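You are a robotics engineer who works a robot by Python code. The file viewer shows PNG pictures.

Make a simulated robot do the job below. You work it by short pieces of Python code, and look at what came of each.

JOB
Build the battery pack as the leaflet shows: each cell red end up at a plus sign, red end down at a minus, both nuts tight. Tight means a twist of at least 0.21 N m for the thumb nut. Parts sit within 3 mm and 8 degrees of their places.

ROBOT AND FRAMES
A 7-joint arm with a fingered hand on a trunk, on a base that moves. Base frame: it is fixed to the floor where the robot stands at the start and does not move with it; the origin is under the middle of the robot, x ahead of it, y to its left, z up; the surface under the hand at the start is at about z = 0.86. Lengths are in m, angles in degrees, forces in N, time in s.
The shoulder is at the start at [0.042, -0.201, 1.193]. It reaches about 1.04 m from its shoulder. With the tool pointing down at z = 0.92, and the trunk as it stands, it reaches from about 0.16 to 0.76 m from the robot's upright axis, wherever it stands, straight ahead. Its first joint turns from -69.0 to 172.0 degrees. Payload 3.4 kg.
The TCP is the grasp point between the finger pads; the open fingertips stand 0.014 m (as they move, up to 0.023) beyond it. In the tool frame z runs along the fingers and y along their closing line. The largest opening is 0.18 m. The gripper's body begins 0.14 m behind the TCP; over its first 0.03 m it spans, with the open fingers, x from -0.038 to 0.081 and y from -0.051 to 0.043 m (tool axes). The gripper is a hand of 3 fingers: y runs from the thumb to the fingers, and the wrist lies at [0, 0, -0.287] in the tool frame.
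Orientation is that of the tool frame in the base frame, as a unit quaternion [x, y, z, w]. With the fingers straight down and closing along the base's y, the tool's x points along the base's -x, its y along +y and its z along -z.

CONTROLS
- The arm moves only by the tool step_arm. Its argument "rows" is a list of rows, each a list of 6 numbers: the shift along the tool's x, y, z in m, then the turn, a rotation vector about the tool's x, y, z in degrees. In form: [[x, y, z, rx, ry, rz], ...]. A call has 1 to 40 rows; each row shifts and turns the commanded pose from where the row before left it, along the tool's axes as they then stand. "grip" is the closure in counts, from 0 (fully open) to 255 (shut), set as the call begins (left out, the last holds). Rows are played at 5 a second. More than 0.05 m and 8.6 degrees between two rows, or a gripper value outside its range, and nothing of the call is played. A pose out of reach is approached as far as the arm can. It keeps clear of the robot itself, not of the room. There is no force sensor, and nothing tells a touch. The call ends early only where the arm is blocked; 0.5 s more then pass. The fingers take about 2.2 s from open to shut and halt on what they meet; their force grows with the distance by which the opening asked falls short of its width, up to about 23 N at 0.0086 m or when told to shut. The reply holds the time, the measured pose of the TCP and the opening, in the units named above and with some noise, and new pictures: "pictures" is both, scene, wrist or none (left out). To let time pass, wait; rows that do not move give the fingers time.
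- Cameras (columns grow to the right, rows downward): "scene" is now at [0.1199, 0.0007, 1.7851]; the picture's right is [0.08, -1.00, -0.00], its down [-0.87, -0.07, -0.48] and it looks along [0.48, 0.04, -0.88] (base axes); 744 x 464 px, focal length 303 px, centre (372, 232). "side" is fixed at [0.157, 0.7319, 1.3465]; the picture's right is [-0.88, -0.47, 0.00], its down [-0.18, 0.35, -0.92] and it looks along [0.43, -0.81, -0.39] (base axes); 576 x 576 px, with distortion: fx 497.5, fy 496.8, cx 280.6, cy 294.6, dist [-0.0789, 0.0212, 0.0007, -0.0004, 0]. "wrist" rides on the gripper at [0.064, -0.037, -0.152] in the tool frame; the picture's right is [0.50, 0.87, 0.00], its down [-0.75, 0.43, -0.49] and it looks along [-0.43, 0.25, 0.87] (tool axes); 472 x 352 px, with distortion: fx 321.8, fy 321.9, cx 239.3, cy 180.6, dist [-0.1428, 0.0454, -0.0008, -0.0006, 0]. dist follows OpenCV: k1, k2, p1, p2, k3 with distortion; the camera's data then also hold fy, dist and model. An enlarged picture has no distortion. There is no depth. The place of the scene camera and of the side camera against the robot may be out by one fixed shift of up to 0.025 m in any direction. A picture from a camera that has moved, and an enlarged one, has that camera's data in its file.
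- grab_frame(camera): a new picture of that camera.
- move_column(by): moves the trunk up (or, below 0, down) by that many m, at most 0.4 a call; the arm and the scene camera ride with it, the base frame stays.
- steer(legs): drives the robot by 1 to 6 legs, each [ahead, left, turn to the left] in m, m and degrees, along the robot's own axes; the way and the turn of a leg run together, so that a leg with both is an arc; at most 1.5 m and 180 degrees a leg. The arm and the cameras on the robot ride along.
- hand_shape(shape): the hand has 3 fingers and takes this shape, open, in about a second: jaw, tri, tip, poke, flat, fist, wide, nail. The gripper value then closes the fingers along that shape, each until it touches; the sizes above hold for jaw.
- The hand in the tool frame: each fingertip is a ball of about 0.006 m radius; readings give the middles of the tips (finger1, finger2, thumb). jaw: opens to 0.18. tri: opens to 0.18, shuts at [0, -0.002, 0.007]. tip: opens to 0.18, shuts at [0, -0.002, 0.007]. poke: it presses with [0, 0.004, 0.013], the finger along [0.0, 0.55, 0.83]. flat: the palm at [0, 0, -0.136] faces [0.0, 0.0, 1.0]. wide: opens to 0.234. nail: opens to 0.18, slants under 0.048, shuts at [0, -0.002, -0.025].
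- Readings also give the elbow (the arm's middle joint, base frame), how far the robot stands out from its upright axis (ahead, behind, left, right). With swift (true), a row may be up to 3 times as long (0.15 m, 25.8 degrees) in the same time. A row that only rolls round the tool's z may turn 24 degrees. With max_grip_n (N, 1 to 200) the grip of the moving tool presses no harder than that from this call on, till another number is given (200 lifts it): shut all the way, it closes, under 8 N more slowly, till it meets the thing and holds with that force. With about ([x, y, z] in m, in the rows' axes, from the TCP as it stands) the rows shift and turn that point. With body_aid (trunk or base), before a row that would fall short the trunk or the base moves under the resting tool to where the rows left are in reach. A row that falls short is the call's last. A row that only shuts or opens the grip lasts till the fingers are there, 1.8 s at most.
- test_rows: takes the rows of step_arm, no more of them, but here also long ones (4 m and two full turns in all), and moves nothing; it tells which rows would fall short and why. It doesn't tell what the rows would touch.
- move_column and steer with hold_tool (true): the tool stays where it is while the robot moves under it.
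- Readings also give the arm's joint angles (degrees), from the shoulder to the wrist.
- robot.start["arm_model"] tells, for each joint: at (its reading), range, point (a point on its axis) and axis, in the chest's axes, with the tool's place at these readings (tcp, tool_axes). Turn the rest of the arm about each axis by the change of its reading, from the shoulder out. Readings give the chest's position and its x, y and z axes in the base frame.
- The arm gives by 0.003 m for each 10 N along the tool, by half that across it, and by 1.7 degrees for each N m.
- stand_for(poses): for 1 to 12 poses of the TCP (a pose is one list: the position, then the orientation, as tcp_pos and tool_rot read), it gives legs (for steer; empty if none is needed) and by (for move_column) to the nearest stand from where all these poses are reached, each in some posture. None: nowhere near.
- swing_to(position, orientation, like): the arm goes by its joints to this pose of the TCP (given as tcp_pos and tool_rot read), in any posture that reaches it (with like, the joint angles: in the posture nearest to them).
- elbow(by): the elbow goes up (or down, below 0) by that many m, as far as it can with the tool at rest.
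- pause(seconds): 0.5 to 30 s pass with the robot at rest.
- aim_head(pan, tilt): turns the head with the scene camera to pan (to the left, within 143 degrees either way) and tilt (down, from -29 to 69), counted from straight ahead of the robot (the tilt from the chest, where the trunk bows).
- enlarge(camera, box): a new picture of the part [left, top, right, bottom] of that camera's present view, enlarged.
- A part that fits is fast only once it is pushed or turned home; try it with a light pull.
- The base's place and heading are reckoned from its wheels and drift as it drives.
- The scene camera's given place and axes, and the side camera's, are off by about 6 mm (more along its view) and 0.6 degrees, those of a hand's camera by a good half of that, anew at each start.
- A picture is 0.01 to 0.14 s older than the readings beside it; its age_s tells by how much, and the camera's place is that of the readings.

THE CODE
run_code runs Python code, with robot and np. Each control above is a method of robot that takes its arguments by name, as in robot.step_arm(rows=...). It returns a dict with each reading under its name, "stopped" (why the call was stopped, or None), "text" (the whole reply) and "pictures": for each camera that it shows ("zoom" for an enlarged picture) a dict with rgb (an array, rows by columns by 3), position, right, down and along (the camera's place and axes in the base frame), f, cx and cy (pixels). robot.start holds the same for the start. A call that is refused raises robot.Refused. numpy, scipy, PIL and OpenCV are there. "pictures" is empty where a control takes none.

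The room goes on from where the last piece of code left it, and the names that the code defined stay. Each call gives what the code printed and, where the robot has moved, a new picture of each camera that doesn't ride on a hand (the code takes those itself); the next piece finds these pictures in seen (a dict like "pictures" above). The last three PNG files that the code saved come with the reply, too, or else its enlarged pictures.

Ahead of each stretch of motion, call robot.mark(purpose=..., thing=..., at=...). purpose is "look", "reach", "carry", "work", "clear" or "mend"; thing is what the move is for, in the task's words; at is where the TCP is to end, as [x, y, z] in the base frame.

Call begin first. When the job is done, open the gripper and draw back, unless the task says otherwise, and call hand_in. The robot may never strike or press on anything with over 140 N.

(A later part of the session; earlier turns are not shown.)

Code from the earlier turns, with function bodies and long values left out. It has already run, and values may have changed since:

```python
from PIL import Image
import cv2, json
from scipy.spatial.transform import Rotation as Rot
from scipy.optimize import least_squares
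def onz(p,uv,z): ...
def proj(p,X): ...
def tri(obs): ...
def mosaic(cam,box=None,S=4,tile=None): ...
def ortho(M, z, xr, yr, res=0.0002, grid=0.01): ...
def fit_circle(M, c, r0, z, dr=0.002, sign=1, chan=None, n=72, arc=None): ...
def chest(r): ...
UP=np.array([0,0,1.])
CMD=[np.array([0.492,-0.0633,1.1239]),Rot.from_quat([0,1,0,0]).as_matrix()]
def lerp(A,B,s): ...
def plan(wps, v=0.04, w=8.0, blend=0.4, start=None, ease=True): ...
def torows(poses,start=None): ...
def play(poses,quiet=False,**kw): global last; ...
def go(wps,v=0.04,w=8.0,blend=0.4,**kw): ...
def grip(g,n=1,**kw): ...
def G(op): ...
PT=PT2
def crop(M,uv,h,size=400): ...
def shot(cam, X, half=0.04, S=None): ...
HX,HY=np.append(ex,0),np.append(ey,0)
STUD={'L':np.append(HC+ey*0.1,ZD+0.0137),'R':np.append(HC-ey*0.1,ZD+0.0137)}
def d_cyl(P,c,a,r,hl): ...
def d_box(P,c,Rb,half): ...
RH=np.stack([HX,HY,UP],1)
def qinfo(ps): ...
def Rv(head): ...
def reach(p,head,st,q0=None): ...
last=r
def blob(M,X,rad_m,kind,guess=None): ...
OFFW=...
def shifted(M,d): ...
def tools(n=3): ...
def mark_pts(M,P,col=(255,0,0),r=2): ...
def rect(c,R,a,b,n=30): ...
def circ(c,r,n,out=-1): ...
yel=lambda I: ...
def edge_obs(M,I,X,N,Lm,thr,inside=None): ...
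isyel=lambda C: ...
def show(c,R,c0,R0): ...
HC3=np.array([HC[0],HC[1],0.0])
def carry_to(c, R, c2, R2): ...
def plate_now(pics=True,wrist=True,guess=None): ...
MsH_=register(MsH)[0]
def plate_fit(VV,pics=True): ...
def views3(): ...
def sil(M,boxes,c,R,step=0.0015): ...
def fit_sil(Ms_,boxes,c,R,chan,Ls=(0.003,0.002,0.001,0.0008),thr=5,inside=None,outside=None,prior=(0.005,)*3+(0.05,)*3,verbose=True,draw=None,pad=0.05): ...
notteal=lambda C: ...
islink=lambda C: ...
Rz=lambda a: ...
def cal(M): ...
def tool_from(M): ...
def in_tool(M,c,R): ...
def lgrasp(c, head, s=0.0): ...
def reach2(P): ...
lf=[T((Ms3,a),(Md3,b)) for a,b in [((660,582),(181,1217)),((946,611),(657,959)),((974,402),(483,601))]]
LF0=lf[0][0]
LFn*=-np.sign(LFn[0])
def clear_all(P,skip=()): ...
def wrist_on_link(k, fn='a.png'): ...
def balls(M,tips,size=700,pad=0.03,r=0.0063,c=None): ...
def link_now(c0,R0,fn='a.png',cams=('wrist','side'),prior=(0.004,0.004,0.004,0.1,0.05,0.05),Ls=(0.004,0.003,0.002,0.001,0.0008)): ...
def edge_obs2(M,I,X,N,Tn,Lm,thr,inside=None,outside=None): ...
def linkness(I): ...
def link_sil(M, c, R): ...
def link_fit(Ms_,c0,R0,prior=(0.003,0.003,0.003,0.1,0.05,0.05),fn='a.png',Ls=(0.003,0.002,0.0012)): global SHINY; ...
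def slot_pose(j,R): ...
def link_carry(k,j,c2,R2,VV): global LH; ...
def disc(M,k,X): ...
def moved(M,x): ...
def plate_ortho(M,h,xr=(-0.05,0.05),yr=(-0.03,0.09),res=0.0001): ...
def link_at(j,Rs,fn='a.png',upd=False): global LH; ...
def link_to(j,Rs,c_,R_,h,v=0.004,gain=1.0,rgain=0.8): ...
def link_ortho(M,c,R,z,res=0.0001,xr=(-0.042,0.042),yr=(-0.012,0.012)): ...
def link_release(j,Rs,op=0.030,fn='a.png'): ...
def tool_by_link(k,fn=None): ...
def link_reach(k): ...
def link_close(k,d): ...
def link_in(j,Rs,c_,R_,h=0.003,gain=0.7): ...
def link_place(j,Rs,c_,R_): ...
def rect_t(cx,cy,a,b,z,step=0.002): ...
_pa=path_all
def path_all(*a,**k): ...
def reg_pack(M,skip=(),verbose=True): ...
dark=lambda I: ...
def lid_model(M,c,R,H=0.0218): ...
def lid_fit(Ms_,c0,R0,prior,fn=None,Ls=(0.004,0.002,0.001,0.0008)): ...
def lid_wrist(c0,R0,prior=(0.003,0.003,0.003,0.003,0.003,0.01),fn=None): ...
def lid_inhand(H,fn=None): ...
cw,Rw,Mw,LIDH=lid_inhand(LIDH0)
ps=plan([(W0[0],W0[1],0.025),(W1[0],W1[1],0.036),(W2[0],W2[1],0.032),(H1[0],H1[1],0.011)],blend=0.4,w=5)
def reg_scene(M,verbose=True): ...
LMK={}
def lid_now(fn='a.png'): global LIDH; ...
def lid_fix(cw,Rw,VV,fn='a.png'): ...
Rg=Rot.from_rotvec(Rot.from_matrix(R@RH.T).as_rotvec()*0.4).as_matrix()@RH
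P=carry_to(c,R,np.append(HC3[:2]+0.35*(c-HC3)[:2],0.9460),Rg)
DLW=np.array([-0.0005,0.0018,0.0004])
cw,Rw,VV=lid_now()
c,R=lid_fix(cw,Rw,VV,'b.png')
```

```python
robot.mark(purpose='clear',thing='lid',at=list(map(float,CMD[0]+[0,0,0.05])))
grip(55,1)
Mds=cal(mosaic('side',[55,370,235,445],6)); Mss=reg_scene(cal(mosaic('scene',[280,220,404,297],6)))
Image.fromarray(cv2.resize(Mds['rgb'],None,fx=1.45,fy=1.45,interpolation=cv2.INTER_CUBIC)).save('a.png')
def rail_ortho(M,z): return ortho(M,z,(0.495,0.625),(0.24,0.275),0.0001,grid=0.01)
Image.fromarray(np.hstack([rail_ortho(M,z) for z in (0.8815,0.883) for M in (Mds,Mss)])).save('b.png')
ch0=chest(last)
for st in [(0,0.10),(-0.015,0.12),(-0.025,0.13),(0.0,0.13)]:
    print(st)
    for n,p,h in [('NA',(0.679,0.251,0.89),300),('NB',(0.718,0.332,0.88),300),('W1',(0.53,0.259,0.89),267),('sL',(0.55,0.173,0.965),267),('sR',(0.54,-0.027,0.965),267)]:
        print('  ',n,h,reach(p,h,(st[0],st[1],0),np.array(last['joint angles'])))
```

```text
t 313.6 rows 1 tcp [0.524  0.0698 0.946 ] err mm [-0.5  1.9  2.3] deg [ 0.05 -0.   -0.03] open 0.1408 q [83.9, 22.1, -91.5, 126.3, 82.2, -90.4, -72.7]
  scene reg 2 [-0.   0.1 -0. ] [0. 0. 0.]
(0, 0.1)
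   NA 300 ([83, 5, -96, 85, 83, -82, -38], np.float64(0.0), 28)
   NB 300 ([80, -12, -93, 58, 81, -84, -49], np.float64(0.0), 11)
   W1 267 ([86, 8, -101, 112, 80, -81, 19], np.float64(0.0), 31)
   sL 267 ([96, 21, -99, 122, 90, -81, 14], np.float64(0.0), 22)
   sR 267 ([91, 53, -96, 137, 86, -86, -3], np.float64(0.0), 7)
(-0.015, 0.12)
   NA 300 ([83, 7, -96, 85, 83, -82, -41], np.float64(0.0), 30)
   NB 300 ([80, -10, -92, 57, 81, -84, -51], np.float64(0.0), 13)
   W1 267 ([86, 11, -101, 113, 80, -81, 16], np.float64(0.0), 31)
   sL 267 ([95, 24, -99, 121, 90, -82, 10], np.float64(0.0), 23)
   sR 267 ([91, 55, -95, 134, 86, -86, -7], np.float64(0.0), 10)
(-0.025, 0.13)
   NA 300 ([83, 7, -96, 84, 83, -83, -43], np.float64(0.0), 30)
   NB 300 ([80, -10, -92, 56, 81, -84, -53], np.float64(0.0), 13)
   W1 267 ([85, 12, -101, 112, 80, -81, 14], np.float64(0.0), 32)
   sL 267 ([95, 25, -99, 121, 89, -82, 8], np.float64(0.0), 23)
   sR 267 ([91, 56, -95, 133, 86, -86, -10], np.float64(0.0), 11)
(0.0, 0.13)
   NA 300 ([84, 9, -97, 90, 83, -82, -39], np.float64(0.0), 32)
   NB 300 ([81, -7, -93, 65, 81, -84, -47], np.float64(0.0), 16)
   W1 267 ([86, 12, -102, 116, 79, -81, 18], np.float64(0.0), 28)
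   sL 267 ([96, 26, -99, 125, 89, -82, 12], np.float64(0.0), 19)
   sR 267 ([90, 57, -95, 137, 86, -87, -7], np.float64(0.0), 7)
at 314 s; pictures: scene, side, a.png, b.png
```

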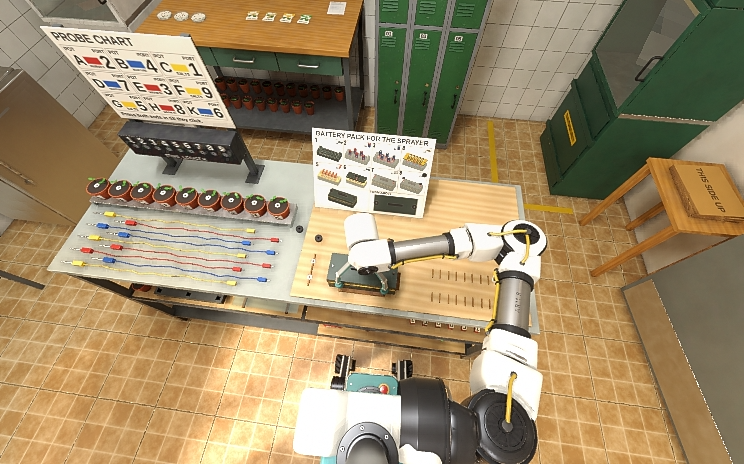

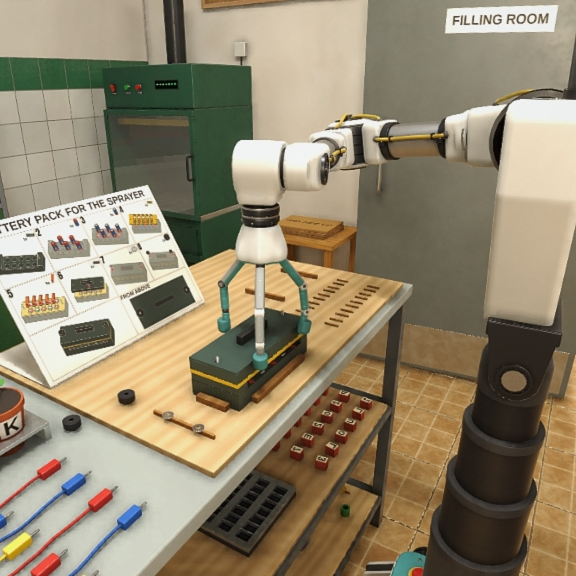

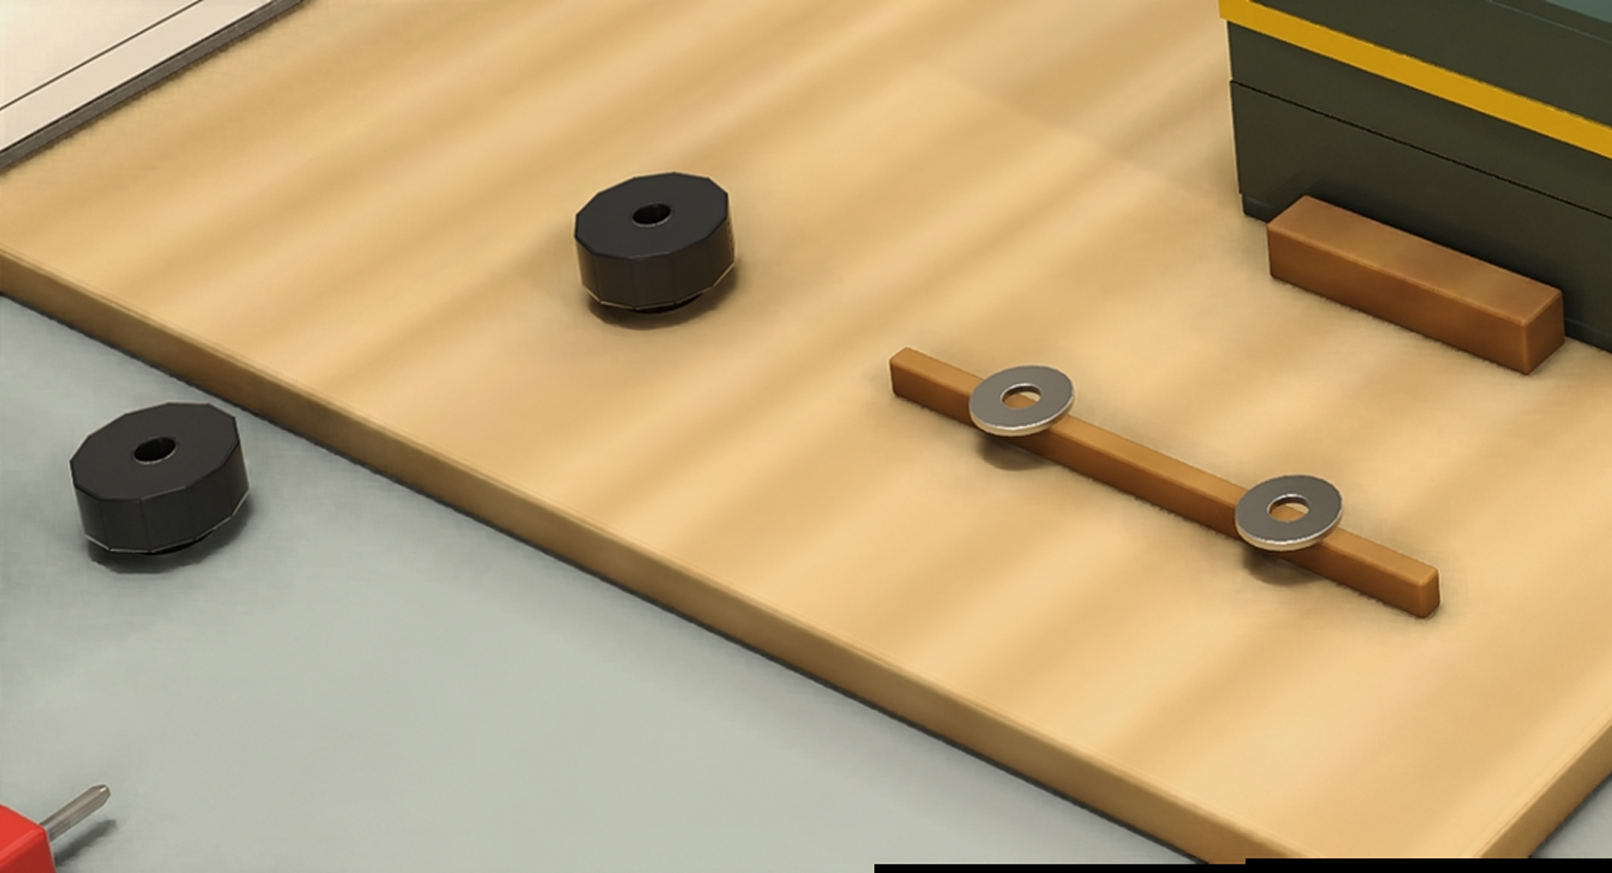

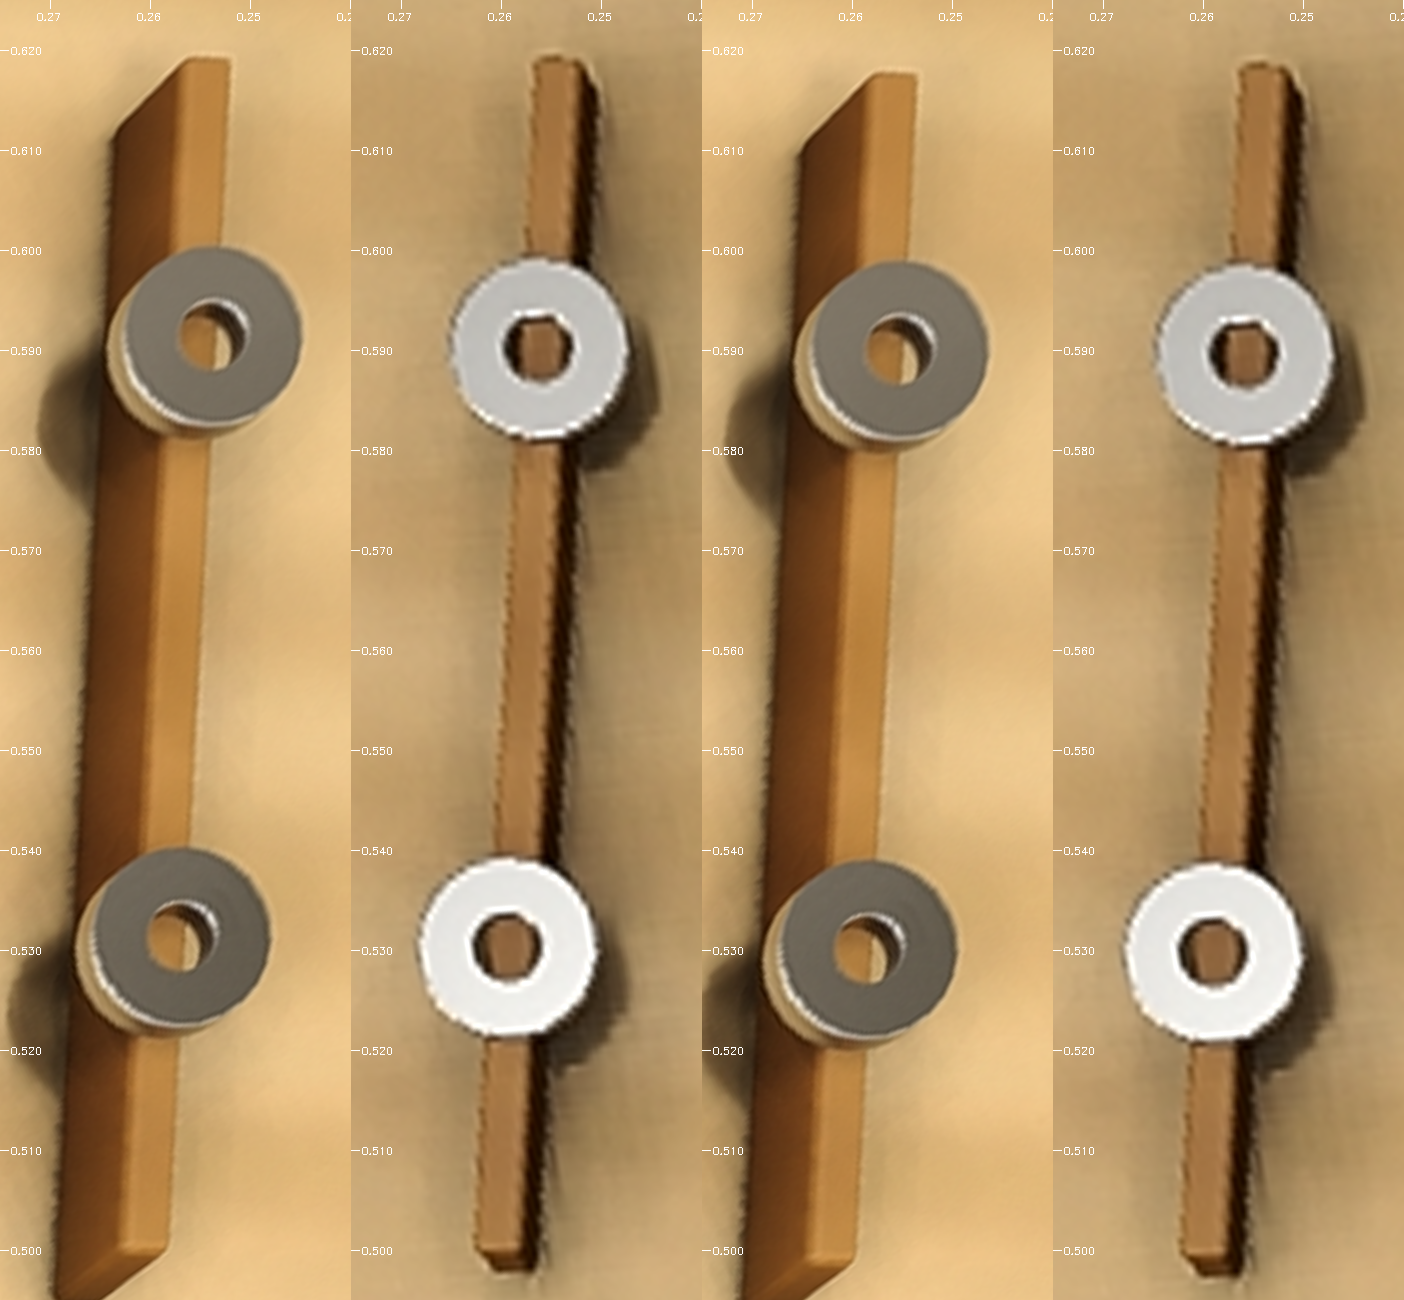

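```python
WP={'W1':np.array([0.5298,0.2589,0.8831]),'W2':np.array([0.5898,0.2557,0.8831])}
PACKTOP=0.9456
def clear_all(P,skip=()):
    d={'pack':d_box(P,HC3+[0,0,(PACKTOP+0.873)/2],RH,np.array([0.047,0.112,(PACKTOP-0.873)/2])),
       'handle':d_box(P,HC3+[0,0,0.9546],RH,np.array([0.007,0.038,0.009])),
       'stud':min(d_cyl(P,STUD[k]+[0,0,0.018],UP,0.003,0.019) for k in 'LR'),
       'rail':d_box(P,np.array([0.5595,0.2573,0.8773]),RH,np.array([0.06,0.0025,0.0042])),
       'board':(P[:,2]-P[:,3]).min()-(0.8733 if P[P[:,2].argmin(),1]<0.315 else 0.861)}
    for k,c_ in NUTS.items(): d['nut'+k]=d_cyl(P,c_-[0,0,0.007],UP,0.014,0.007)
    m=(P[:,1]>lf[1][0][1]-0.01)&(P[:,1]<0.31)
    if m.any(): d['leaflet']=((P[m,:3]-LF0)@LFn-P[m,3]).min()
    return {k:v for k,v in d.items() if k not in skip}
NUTS={k:PT[k].copy() for k in ('NA','NB')}; path_all=_pa
S=tuple(CMD); ps1=plan([(S[0]+[0,0,0.042],S[1])],v=0.022,ease=False)
PRE=(np.array([0.5298+0.015-0.003,0.2589-0.115-0.001,0.995]),Rv(267))
ps2=plan([PRE],v=0.03,w=8.4,start=ps1[-1])
rs=np.concatenate([np.full(len(ps1),0.077),np.maximum(0.021,0.077-0.008*np.arange(len(ps2)))])
print(path_all(ps1+ps2,rs,np.array([0.002,0.001,0.001])),qinfo(ps1+ps2)); t=robot.test_rows(rows=torows(ps1+ps2))['text']; assert 'every row' in t,t
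play(ps1,quiet=True)
robot.mark(purpose='reach',thing='washer',at=[0.53,0.26,0.89])
play(ps2,grip=G(0.031),max_grip_n=3)
e0=tools(1)[0]-CMD[0]; print('e',e0); h0=last['robot x, y, heading']
r=robot.steer(legs=[[-0.015,0.115,0]]); last=r; print(r['text'])
Ms5=cal(mosaic('scene',[330,215,470,320],6)); Mw5=cal(mosaic('wrist',None,3))
Image.fromarray(Ms5['rgb']).save('a.png'); Image.fromarray(Mw5['rgb']).save('b.png')
```

```text
{'pack': 4.1, 'handle': 14.9} {'rows': 14, 'elbow': np.float64(127.0), 'q6': np.float64(-92.0), 'q7': np.float64(17.0), 'ikerr': np.float64(0.0)}
t 317.4 rows 12 tcp [0.5416 0.1467 0.9969] err mm [-0.2  3.8  1.9] deg [0.24 0.22 0.25] open 0.0296 q [87.7, 10.6, -86.1, 115.2, 88.5, -94.2, 17.2]
e [0.0018 0.0012 0.0004]
time: 319.4
tcp_pos: [0.5272, 0.2603, 0.9972]
tool_rot: [0.024, 1.0, 0.003, -0.002]
opening: 0.0296
shape: jaw
fingertips: [[0.0192, 0.0115, 0.0076], [-0.0194, 0.0106, 0.0077], [0.0002, -0.0219, 0.0081]]
joint angles: [87.7, 10.7, -86.1, 115.3, 88.4, -94.2, 17.1]
elbow: [0.5155, -0.1058, 1.2616]
trunk travel left (down, up): [-0.386, 0.156]
robot x, y, heading: [0.1085, 0.1319, 0.1]
stands out: [0.486, 0.279, 0.268, 0.308]
chest position: [0.117, 0.1322, 1.2802]
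chest axes: [[0.9997, -0.0015, -0.0225], [0.0015, 1.0, 0.0015], [0.0225, -0.0015, 0.9997]]
head pan, tilt: [4.7, 61.1]
at 319 s; pictures: scene, side, a.png, b.png
```

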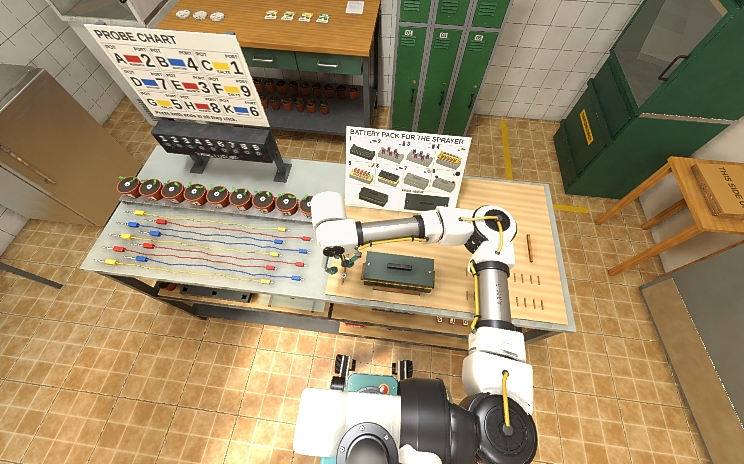

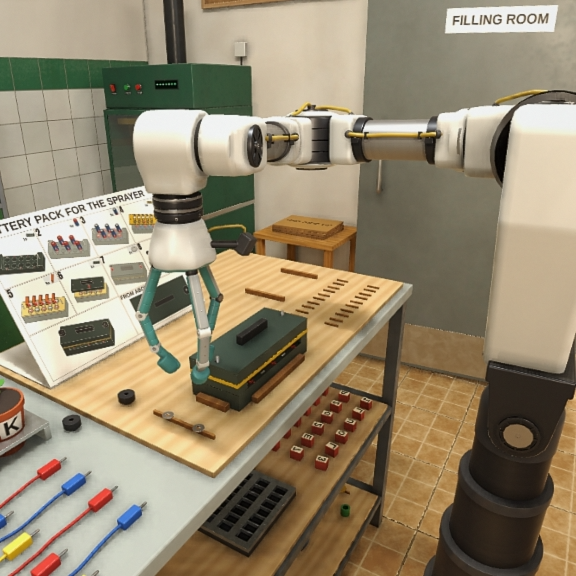

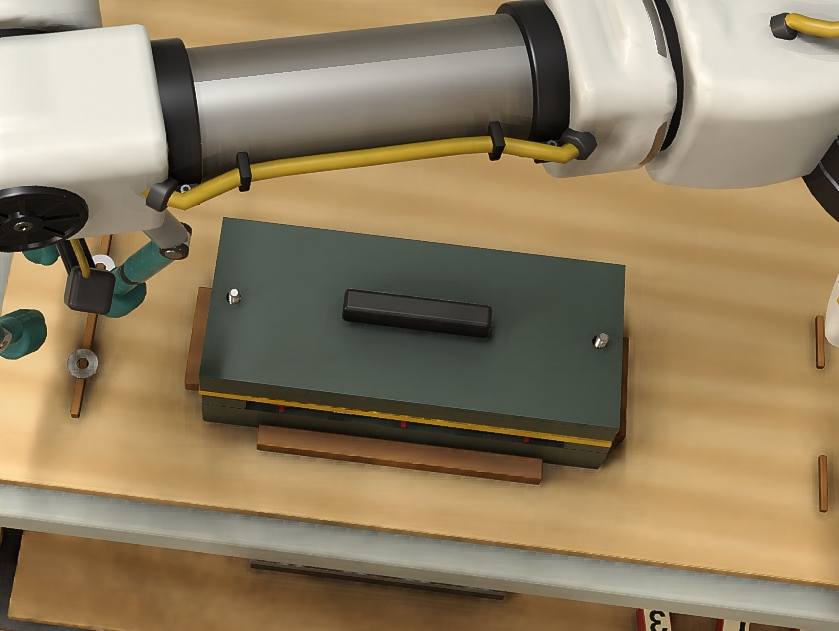

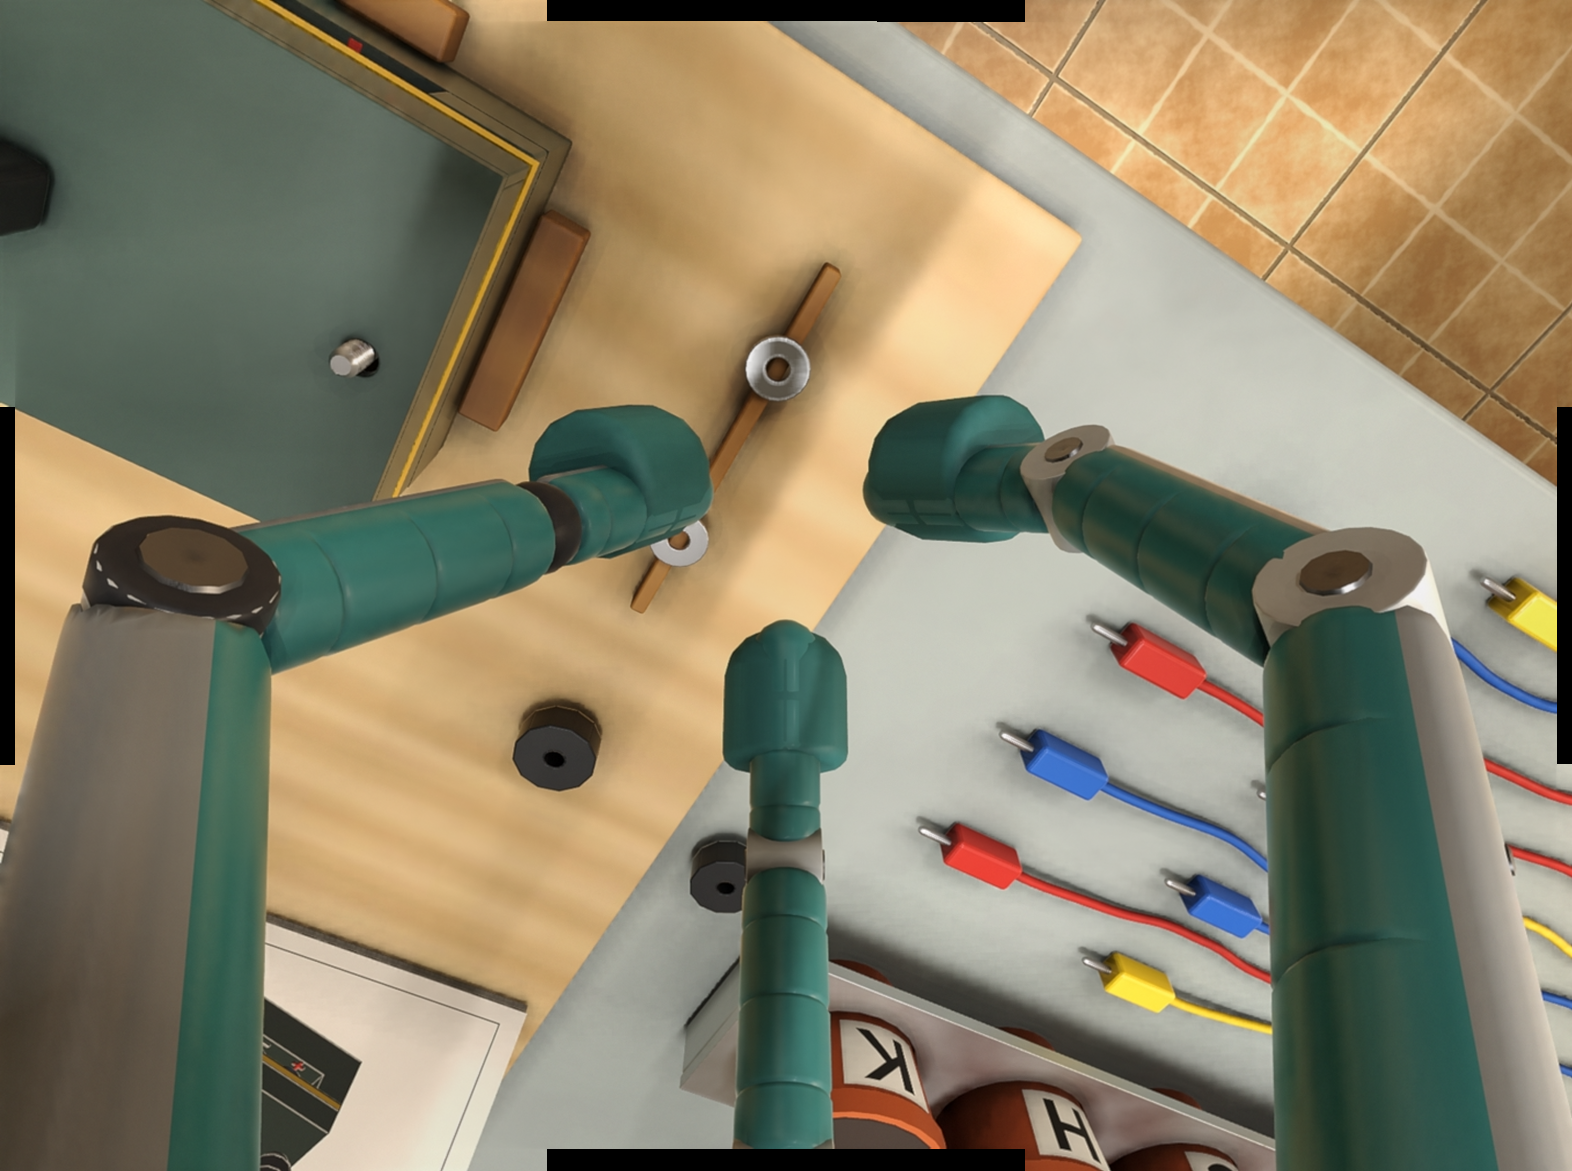

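```python
TIP={k:np.append(STUD[k][:2],0.9546) for k in 'LR'}
ow={'W1':(WP['W1'],(778,368)),'W2':(WP['W2'],(680,540)),'NA':(PT['NA'],blob(Mw5,PT['NA'],0.007,'dark',(554,759))),'NB':(PT['NB'],(725.5,887.5)),'L':(TIP['L'],(341.5,364.5))}
for k,(X,uv) in ow.items(): print(k,np.round((onz(Mw5,uv,X[2])-X)*1000,1))
s=least_squares(lambda x:np.concatenate([(proj(moved(Mw5,x),X)[0]-uv)/1.0 for X,uv in ow.values()]+[x/np.array([0.004]*3+[0.002]*3)]),np.zeros(6),x_scale=1e-3); print(np.round(s.x[:3]*1000,1),np.round(np.degrees(s.x[3:]),2),np.round(s.fun,1))
OFFW['wrist']=OFFW['wrist']+s.x[:3]
for k,X,uv in [('L',TIP['L'],(234,293)),('R',TIP['R'],(604,338)),('W1',WP['W1'],(83.5,363.5))]: print(k,np.round((onz(Ms5,uv,X[2])-X)*1000,1))
cL,RL=lid_fit([cal(mosaic('side',[170,290,330,420],6))],HC3+[0,0,0.9455],RH,prior=(0.002,0.002,0.0005,0.002,0.002,0.01),Ls=(0.002,0.001,0.0008)); print(show(cL,RL,HC3,RH))
c2,R2=lid_fit([Ms5],cL,RL,prior=(0.004,0.004,0.0003,0.002,0.002,0.01)); print(show(c2,R2,cL,np.eye(3))[0])
```

```text
W1 [-1.5 -2.5  0. ]
W2 [-1.8 -1.9  0. ]
NA [-2.1 -2.3  0. ]
NB [-2.4 -3.1  0. ]
L [-1.8 -2.   0. ]
[1.3 2.2 1. ] [ 0.   -0.01  0.02] [ 0.6  0.  -1.4 -0.5 -0.3 -0.3  0.8  0.5  0.3  0.3  0.3  0.6  0.2  0.  -0.1  0.2]
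L [ 0.  -2.6  0. ]
R [-0.7 -2.7  0. ]
W1 [ 0.2 -2.9  0. ]
   sil ['side'] [203] med 0.3 sd [0.29 0.46 0.3 ] [0.04 0.07 0.05]
([-0.66, 2.1, 946.34], [0.0, -0.18, -0.06])
   sil ['scene'] [217] med 0.34 sd [0.13 0.09 0.27] [0.11 0.11 0.07]
[1.03, -3.79, 0.36]
at 319 s; pictures: 2394_zoom.png, 2395_zoom.png, 2396_zoom.png
```

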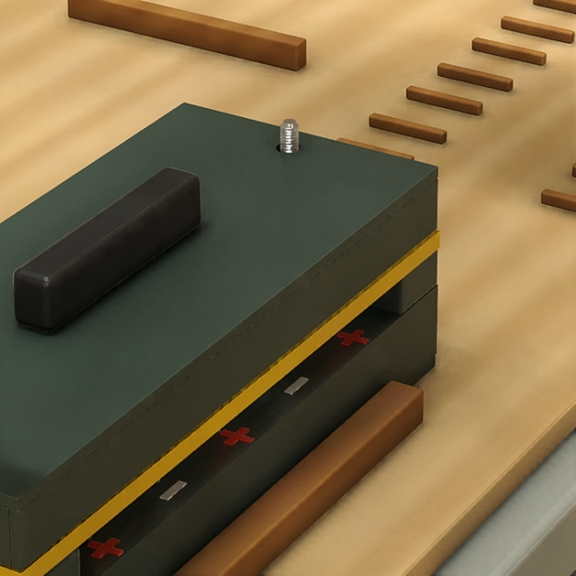

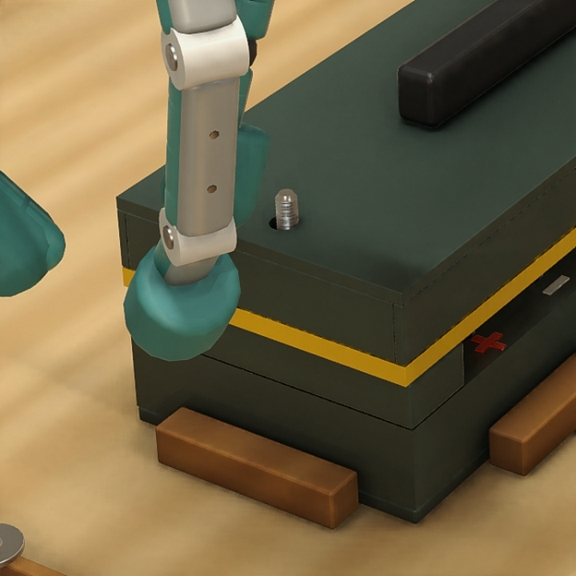

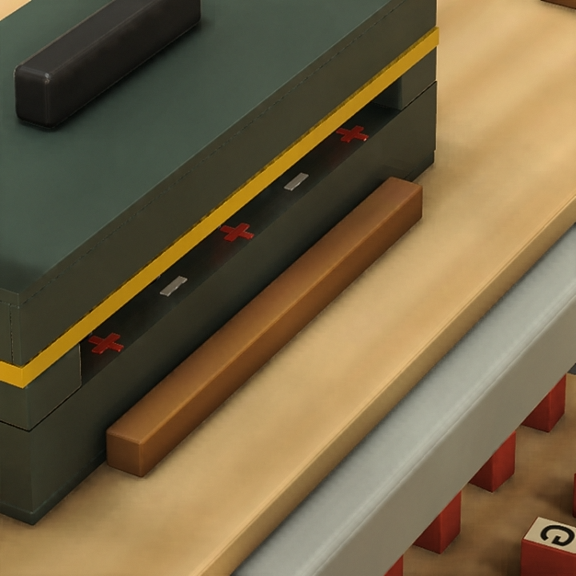

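```python
OFFW['scene']=OFFW['scene']+np.array([0.0001,0.0027,0])
tp,tR=tools(1); CMD[0]=tp-e0; EW=e0.copy()
def wgrasp(k): return (WP[k]+HY*0.0012+[0,0,-0.0008+0.0006+0.0072],Rv(267.05))
g=wgrasp('W1'); hov=(g[0]+[0,0,0.012]-EW,g[1])
ps=plan([hov],v=0.022); print(path_all(ps,0.022,EW),qinfo(ps)); play(ps)
def washer_in(M,X,fn=None,pad=0.02):
    # outer rim and hole of a washer whose top is near X
    ch=lambda I:(I[...,2]+1)/(I[...,0]+1)*150
    co,ro,eo=fit_circle(M,X,0.009,X[2],dr=0.002,sign=-1,chan=ch); ci,ri,ei=fit_circle(M,np.append(co,X[2]),0.0034,X[2],dr=0.0012,sign=1,chan=ch)
    return co,ro,eo,ci,ri,ei
def tool_by_washer(k,fn='a.png'):
    Mw=cal(mosaic('wrist',None,3)); obs=[]
    for n in WP:
        try: co,ro,eo,ci,ri,ei=washer_in(Mw,WP[n]); print('  ',n,np.round((co-WP[n][:2])*1000,2),round(ro*1000,2),round(eo,2),np.round((ci-WP[n][:2])*1000,2),round(ri*1000,2),round(ei,2))
        except Exception: continue
        if abs(ro-0.009)<0.0004 and eo<0.15: obs.append((WP[n],proj(Mw,np.append(co,WP[n][2]))[0],0.5 if n==k else 1))
    for n,X in NUTS.items():
        try:
            uv=blob(Mw,X,0.007,'dark'); d=onz(Mw,uv,X[2])-X
            if np.linalg.norm(d)<0.004: obs.append((X,uv,2)); print('  ',n,np.round(d*1000,1))
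        except Exception: pass
    s=least_squares(lambda x:np.concatenate([(proj(moved(Mw,x),X)[0]-uv)/w for X,uv,w in obs]+[x/np.array([0.002,0.002,0.001]+[0.0015]*3)]),np.zeros(6),x_scale=1e-3,loss='soft_l1')
    print('   reg',len(obs),np.round(s.x[:3]*1000,1),np.round(np.degrees(s.x[3:]),2)); q=moved(Mw,s.x); p,Rt=tool_from(q)
    tips=np.array([p+Rt@np.array(t) for t in last['fingertips']]); Md_=cal(shot('side',WP[k],0.04))
    if fn: Image.fromarray(np.hstack([balls(M,tips,size=760,pad=0.032,c=(tips.mean(0)+WP[k])/2)[0] for M in (q,Md_)])).save(fn)
    return p,Rt,q,Md_
p,Rt,Mw,Md_=tool_by_washer('W1'); print('tool - grasp',np.round((p-g[0])*1000,1),np.round(np.degrees(Rot.from_matrix(Rt@g[1].T).as_rotvec()),2),last['fingertips'])
```

```text
{'pack': 12.2, 'rail': 10.5, 'board': 15.6} {'rows': 6, 'elbow': np.float64(115.0), 'q6': np.float64(-93.0), 'q7': np.float64(16.0), 'ikerr': np.float64(0.0)}
t 321.0 rows 6 tcp [0.5256 0.2578 0.9017] err mm [-2.5 -1.1 -0. ] deg [0.35 0.22 0.2 ] open 0.0296 q [80.1, 10.9, -93.9, 113.6, 77.8, -88.7, 15.9]
   W1 [1.75 0.11] 8.97 0.08 [1.71 0.18] 3.24 0.03
   W2 [1.5  0.21] 8.93 0.09 [1.49 0.24] 3.2 0.06
   NA [2.  0.4 0. ]
   NB [1.9 0.1 0. ]
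   reg 4 [-1.7 -0.1  0.1] [-0.    0.01 -0.01]
tool - grasp [ 0.3 -1.4 12.3] [0.31 0.19 0.13] [[0.0192, 0.0115, 0.0076], [-0.0194, 0.0106, 0.0077], [0.0002, -0.0219, 0.0081]]
at 321 s; pictures: scene, side, a.png
```

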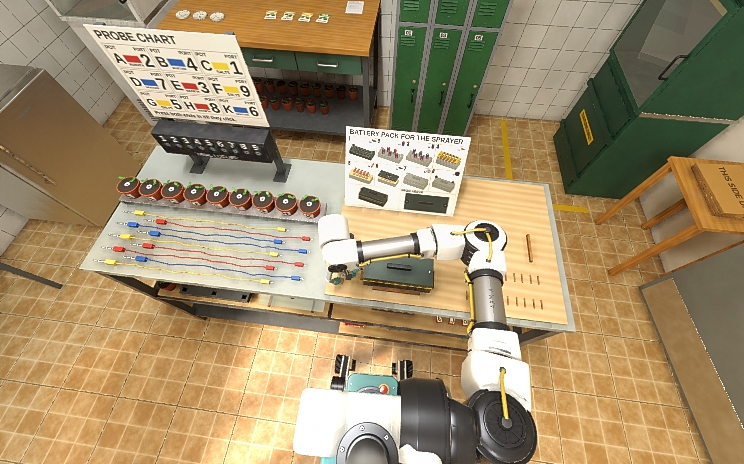

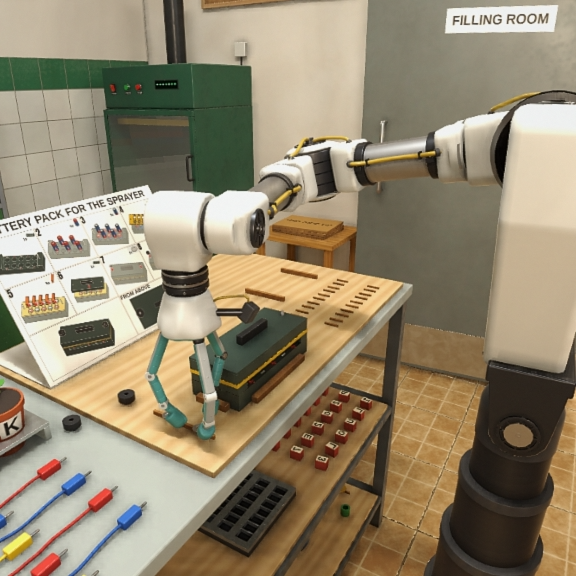

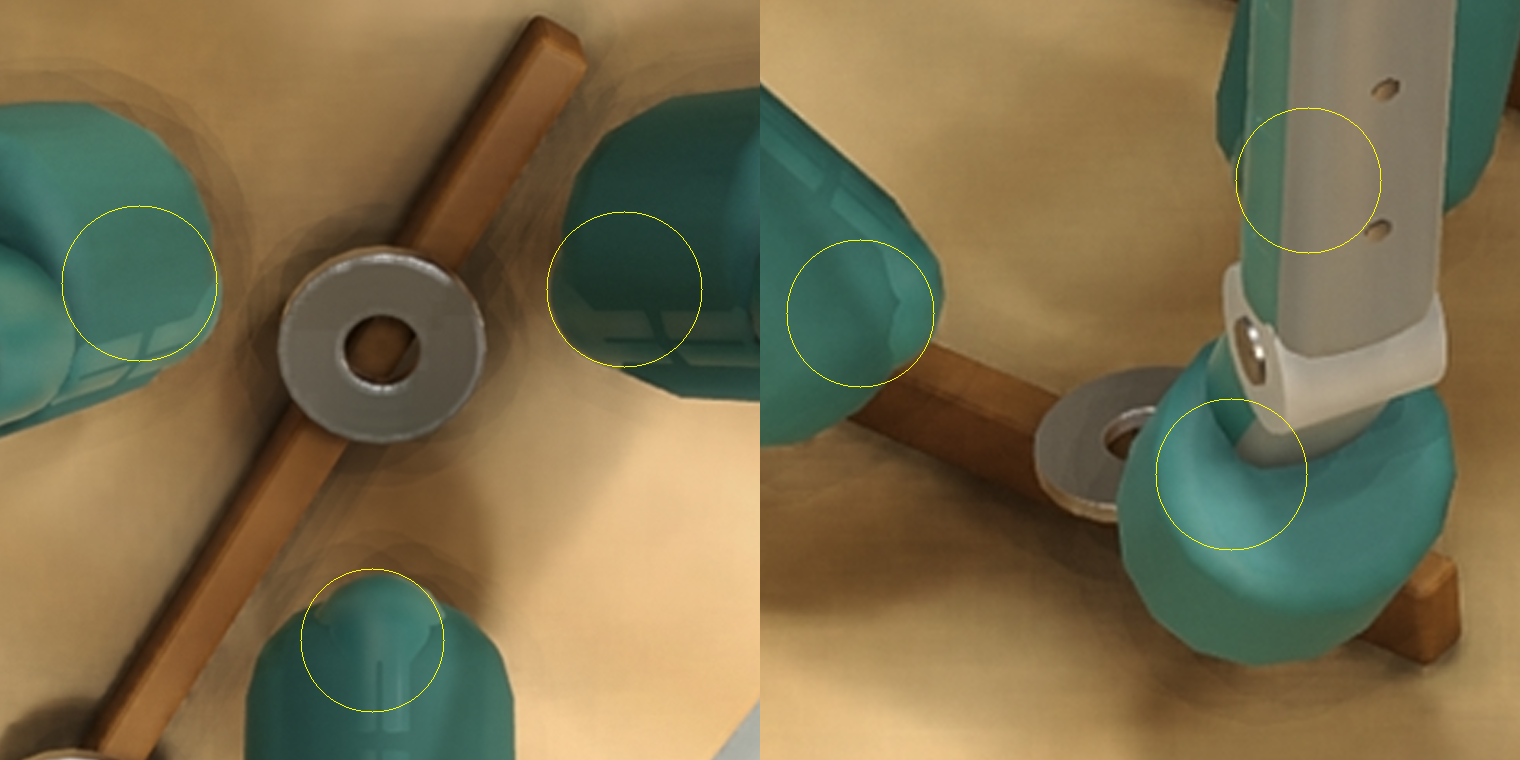

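```python
def wgrasp(k): return (WP[k]+HY*0.0012+[0,0,-0.0008+0.0002+0.007],Rv(267.05))
g=wgrasp('W1'); d=p-g[0]
A=(CMD[0]-d*[1,1,0.35],CMD[1]); B=(CMD[0]-d,CMD[1]); play([lerp(tuple(CMD),A,0.5),A,lerp(A,B,0.65),B],quiet=True)
p,Rt,Mw,Md_=tool_by_washer('W1'); print('tool - grasp',np.round((p-g[0])*1000,1),last['fingertips'])
```

```text
W1 [2.04 1.07] 9.01 0.05 [1.98 1.13] 3.24 0.04
   W2 [1.86 1.12] 8.94 0.09 [1.85 1.22] 3.21 0.05
   NA [2.1 1.3 0. ]
   reg 3 [-2.1 -1.1  0.2] [-0.    0.01 -0.02]
tool - grasp [-1.2  0.6  1.9] [[0.0192, 0.0115, 0.0076], [-0.0194, 0.0106, 0.0077], [0.0002, -0.0219, 0.0081]]
at 322 s; pictures: scene, side, a.png
```

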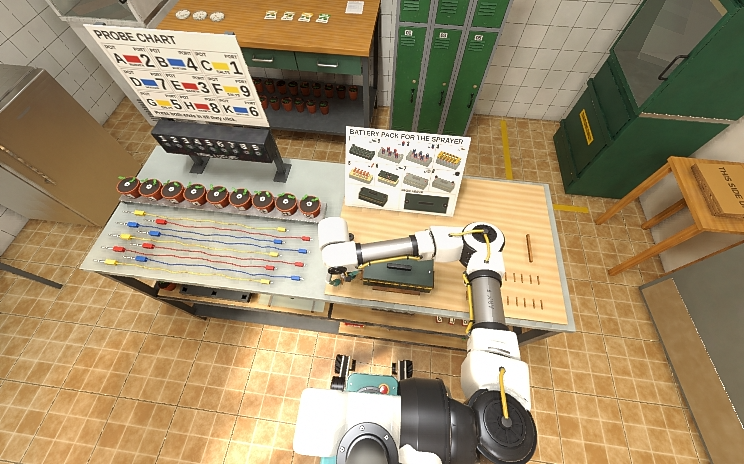

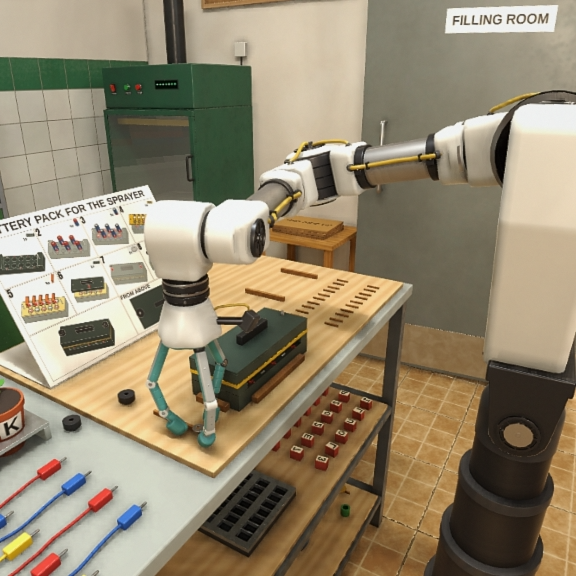

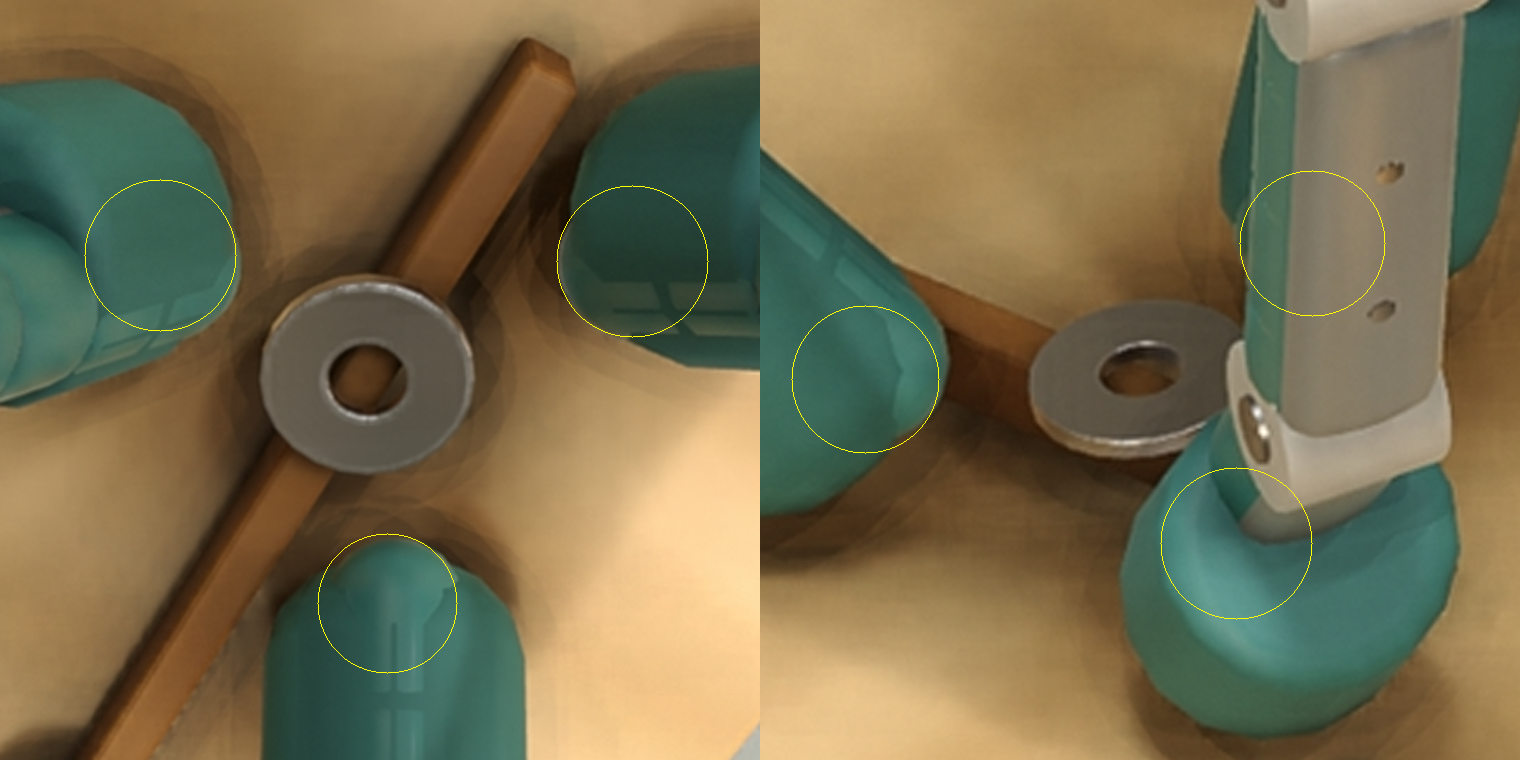

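```python
OFFW['wrist']=OFFW['wrist']+np.array([-0.0013,-0.0005,0.0])
d=p-g[0]; P=(CMD[0]-d*[0.8,0.8,1.0],CMD[1]); play([lerp(tuple(CMD),P,0.6),P],quiet=True)
p,Rt,Mw,Md_=tool_by_washer('W1',None); d=p-g[0]; print('tool - grasp',np.round(d*1000,1))
def washer_pose(Ms_,c0,R0,prior,fn=None,Ls=(0.002,0.0012,0.0008)):
    # top face: outer rim and hole
    def model(M,c,R):
        th=np.linspace(0,2*np.pi,60,endpoint=False); e=np.stack([np.cos(th),np.sin(th),0*th],1); t=np.stack([-np.sin(th),np.cos(th),0*th],1); o=R.T@(M['position']-c)
        far=(e@o)<0.009; P=np.where(far[:,None],0.009*e,0.009*e-[0,0,0.0015])
        near=(e@o)>0
        return np.vstack([P,0.00323*e[near]]),np.vstack([e,-e[near]]),np.vstack([t,t[near]])
    return fit_sil(Ms_,model,c0,R0,lambda I:I,Ls=Ls,thr=4,inside=lambda C:np.abs(C[:,1]-C[:,0])<45,outside=notteal,prior=prior,draw=fn,pad=0.025)
if abs(d[2])<1.0e-3 and abs(d[0])<1.6e-3 and -1.0e-3<d[1]<0.8e-3:
    grip(G(0.016),2,max_grip_n=3); print(last['fingertips'])
    Mw=cal(mosaic('wrist',[160,80,320,220],6)); Md_=cal(shot('side',WP['W1'],0.04))
    Image.fromarray(np.hstack([crop(M,proj(M,WP['W1'])[0],0.025*M['f']/np.linalg.norm(WP['W1']-M['position']),760)[0] for M in (Mw,Md_)])).save('a.png')
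```

```text
W1 [ 1.41 -1.38] 9.06 0.06 [ 1.4 -1.3] 3.25 0.07
   W2 [ 1.57 -1.31] 9.0 0.1 [ 1.55 -1.25] 3.21 0.05
   NA [ 2.5 -1.1  0. ]
   reg 3 [-1.1  1.5 -0.4] [ 0.01  0.03 -0.01]
tool - grasp [-1.2 -0.2  0.1]
t 324.2 rows 2 tcp [0.5262 0.2579 0.8879] err mm [-2.5 -1.9  1. ] deg [0.35 0.22 0.2 ] open 0.0148 q [79.0, 10.7, -95.0, 113.1, 76.3, -87.9, 15.8]
[[0.0121, 0.007, 0.0069], [-0.0128, 0.0075, 0.0072], [0.0005, -0.0116, 0.0068]]
at 324 s; pictures: scene, side, a.png
```

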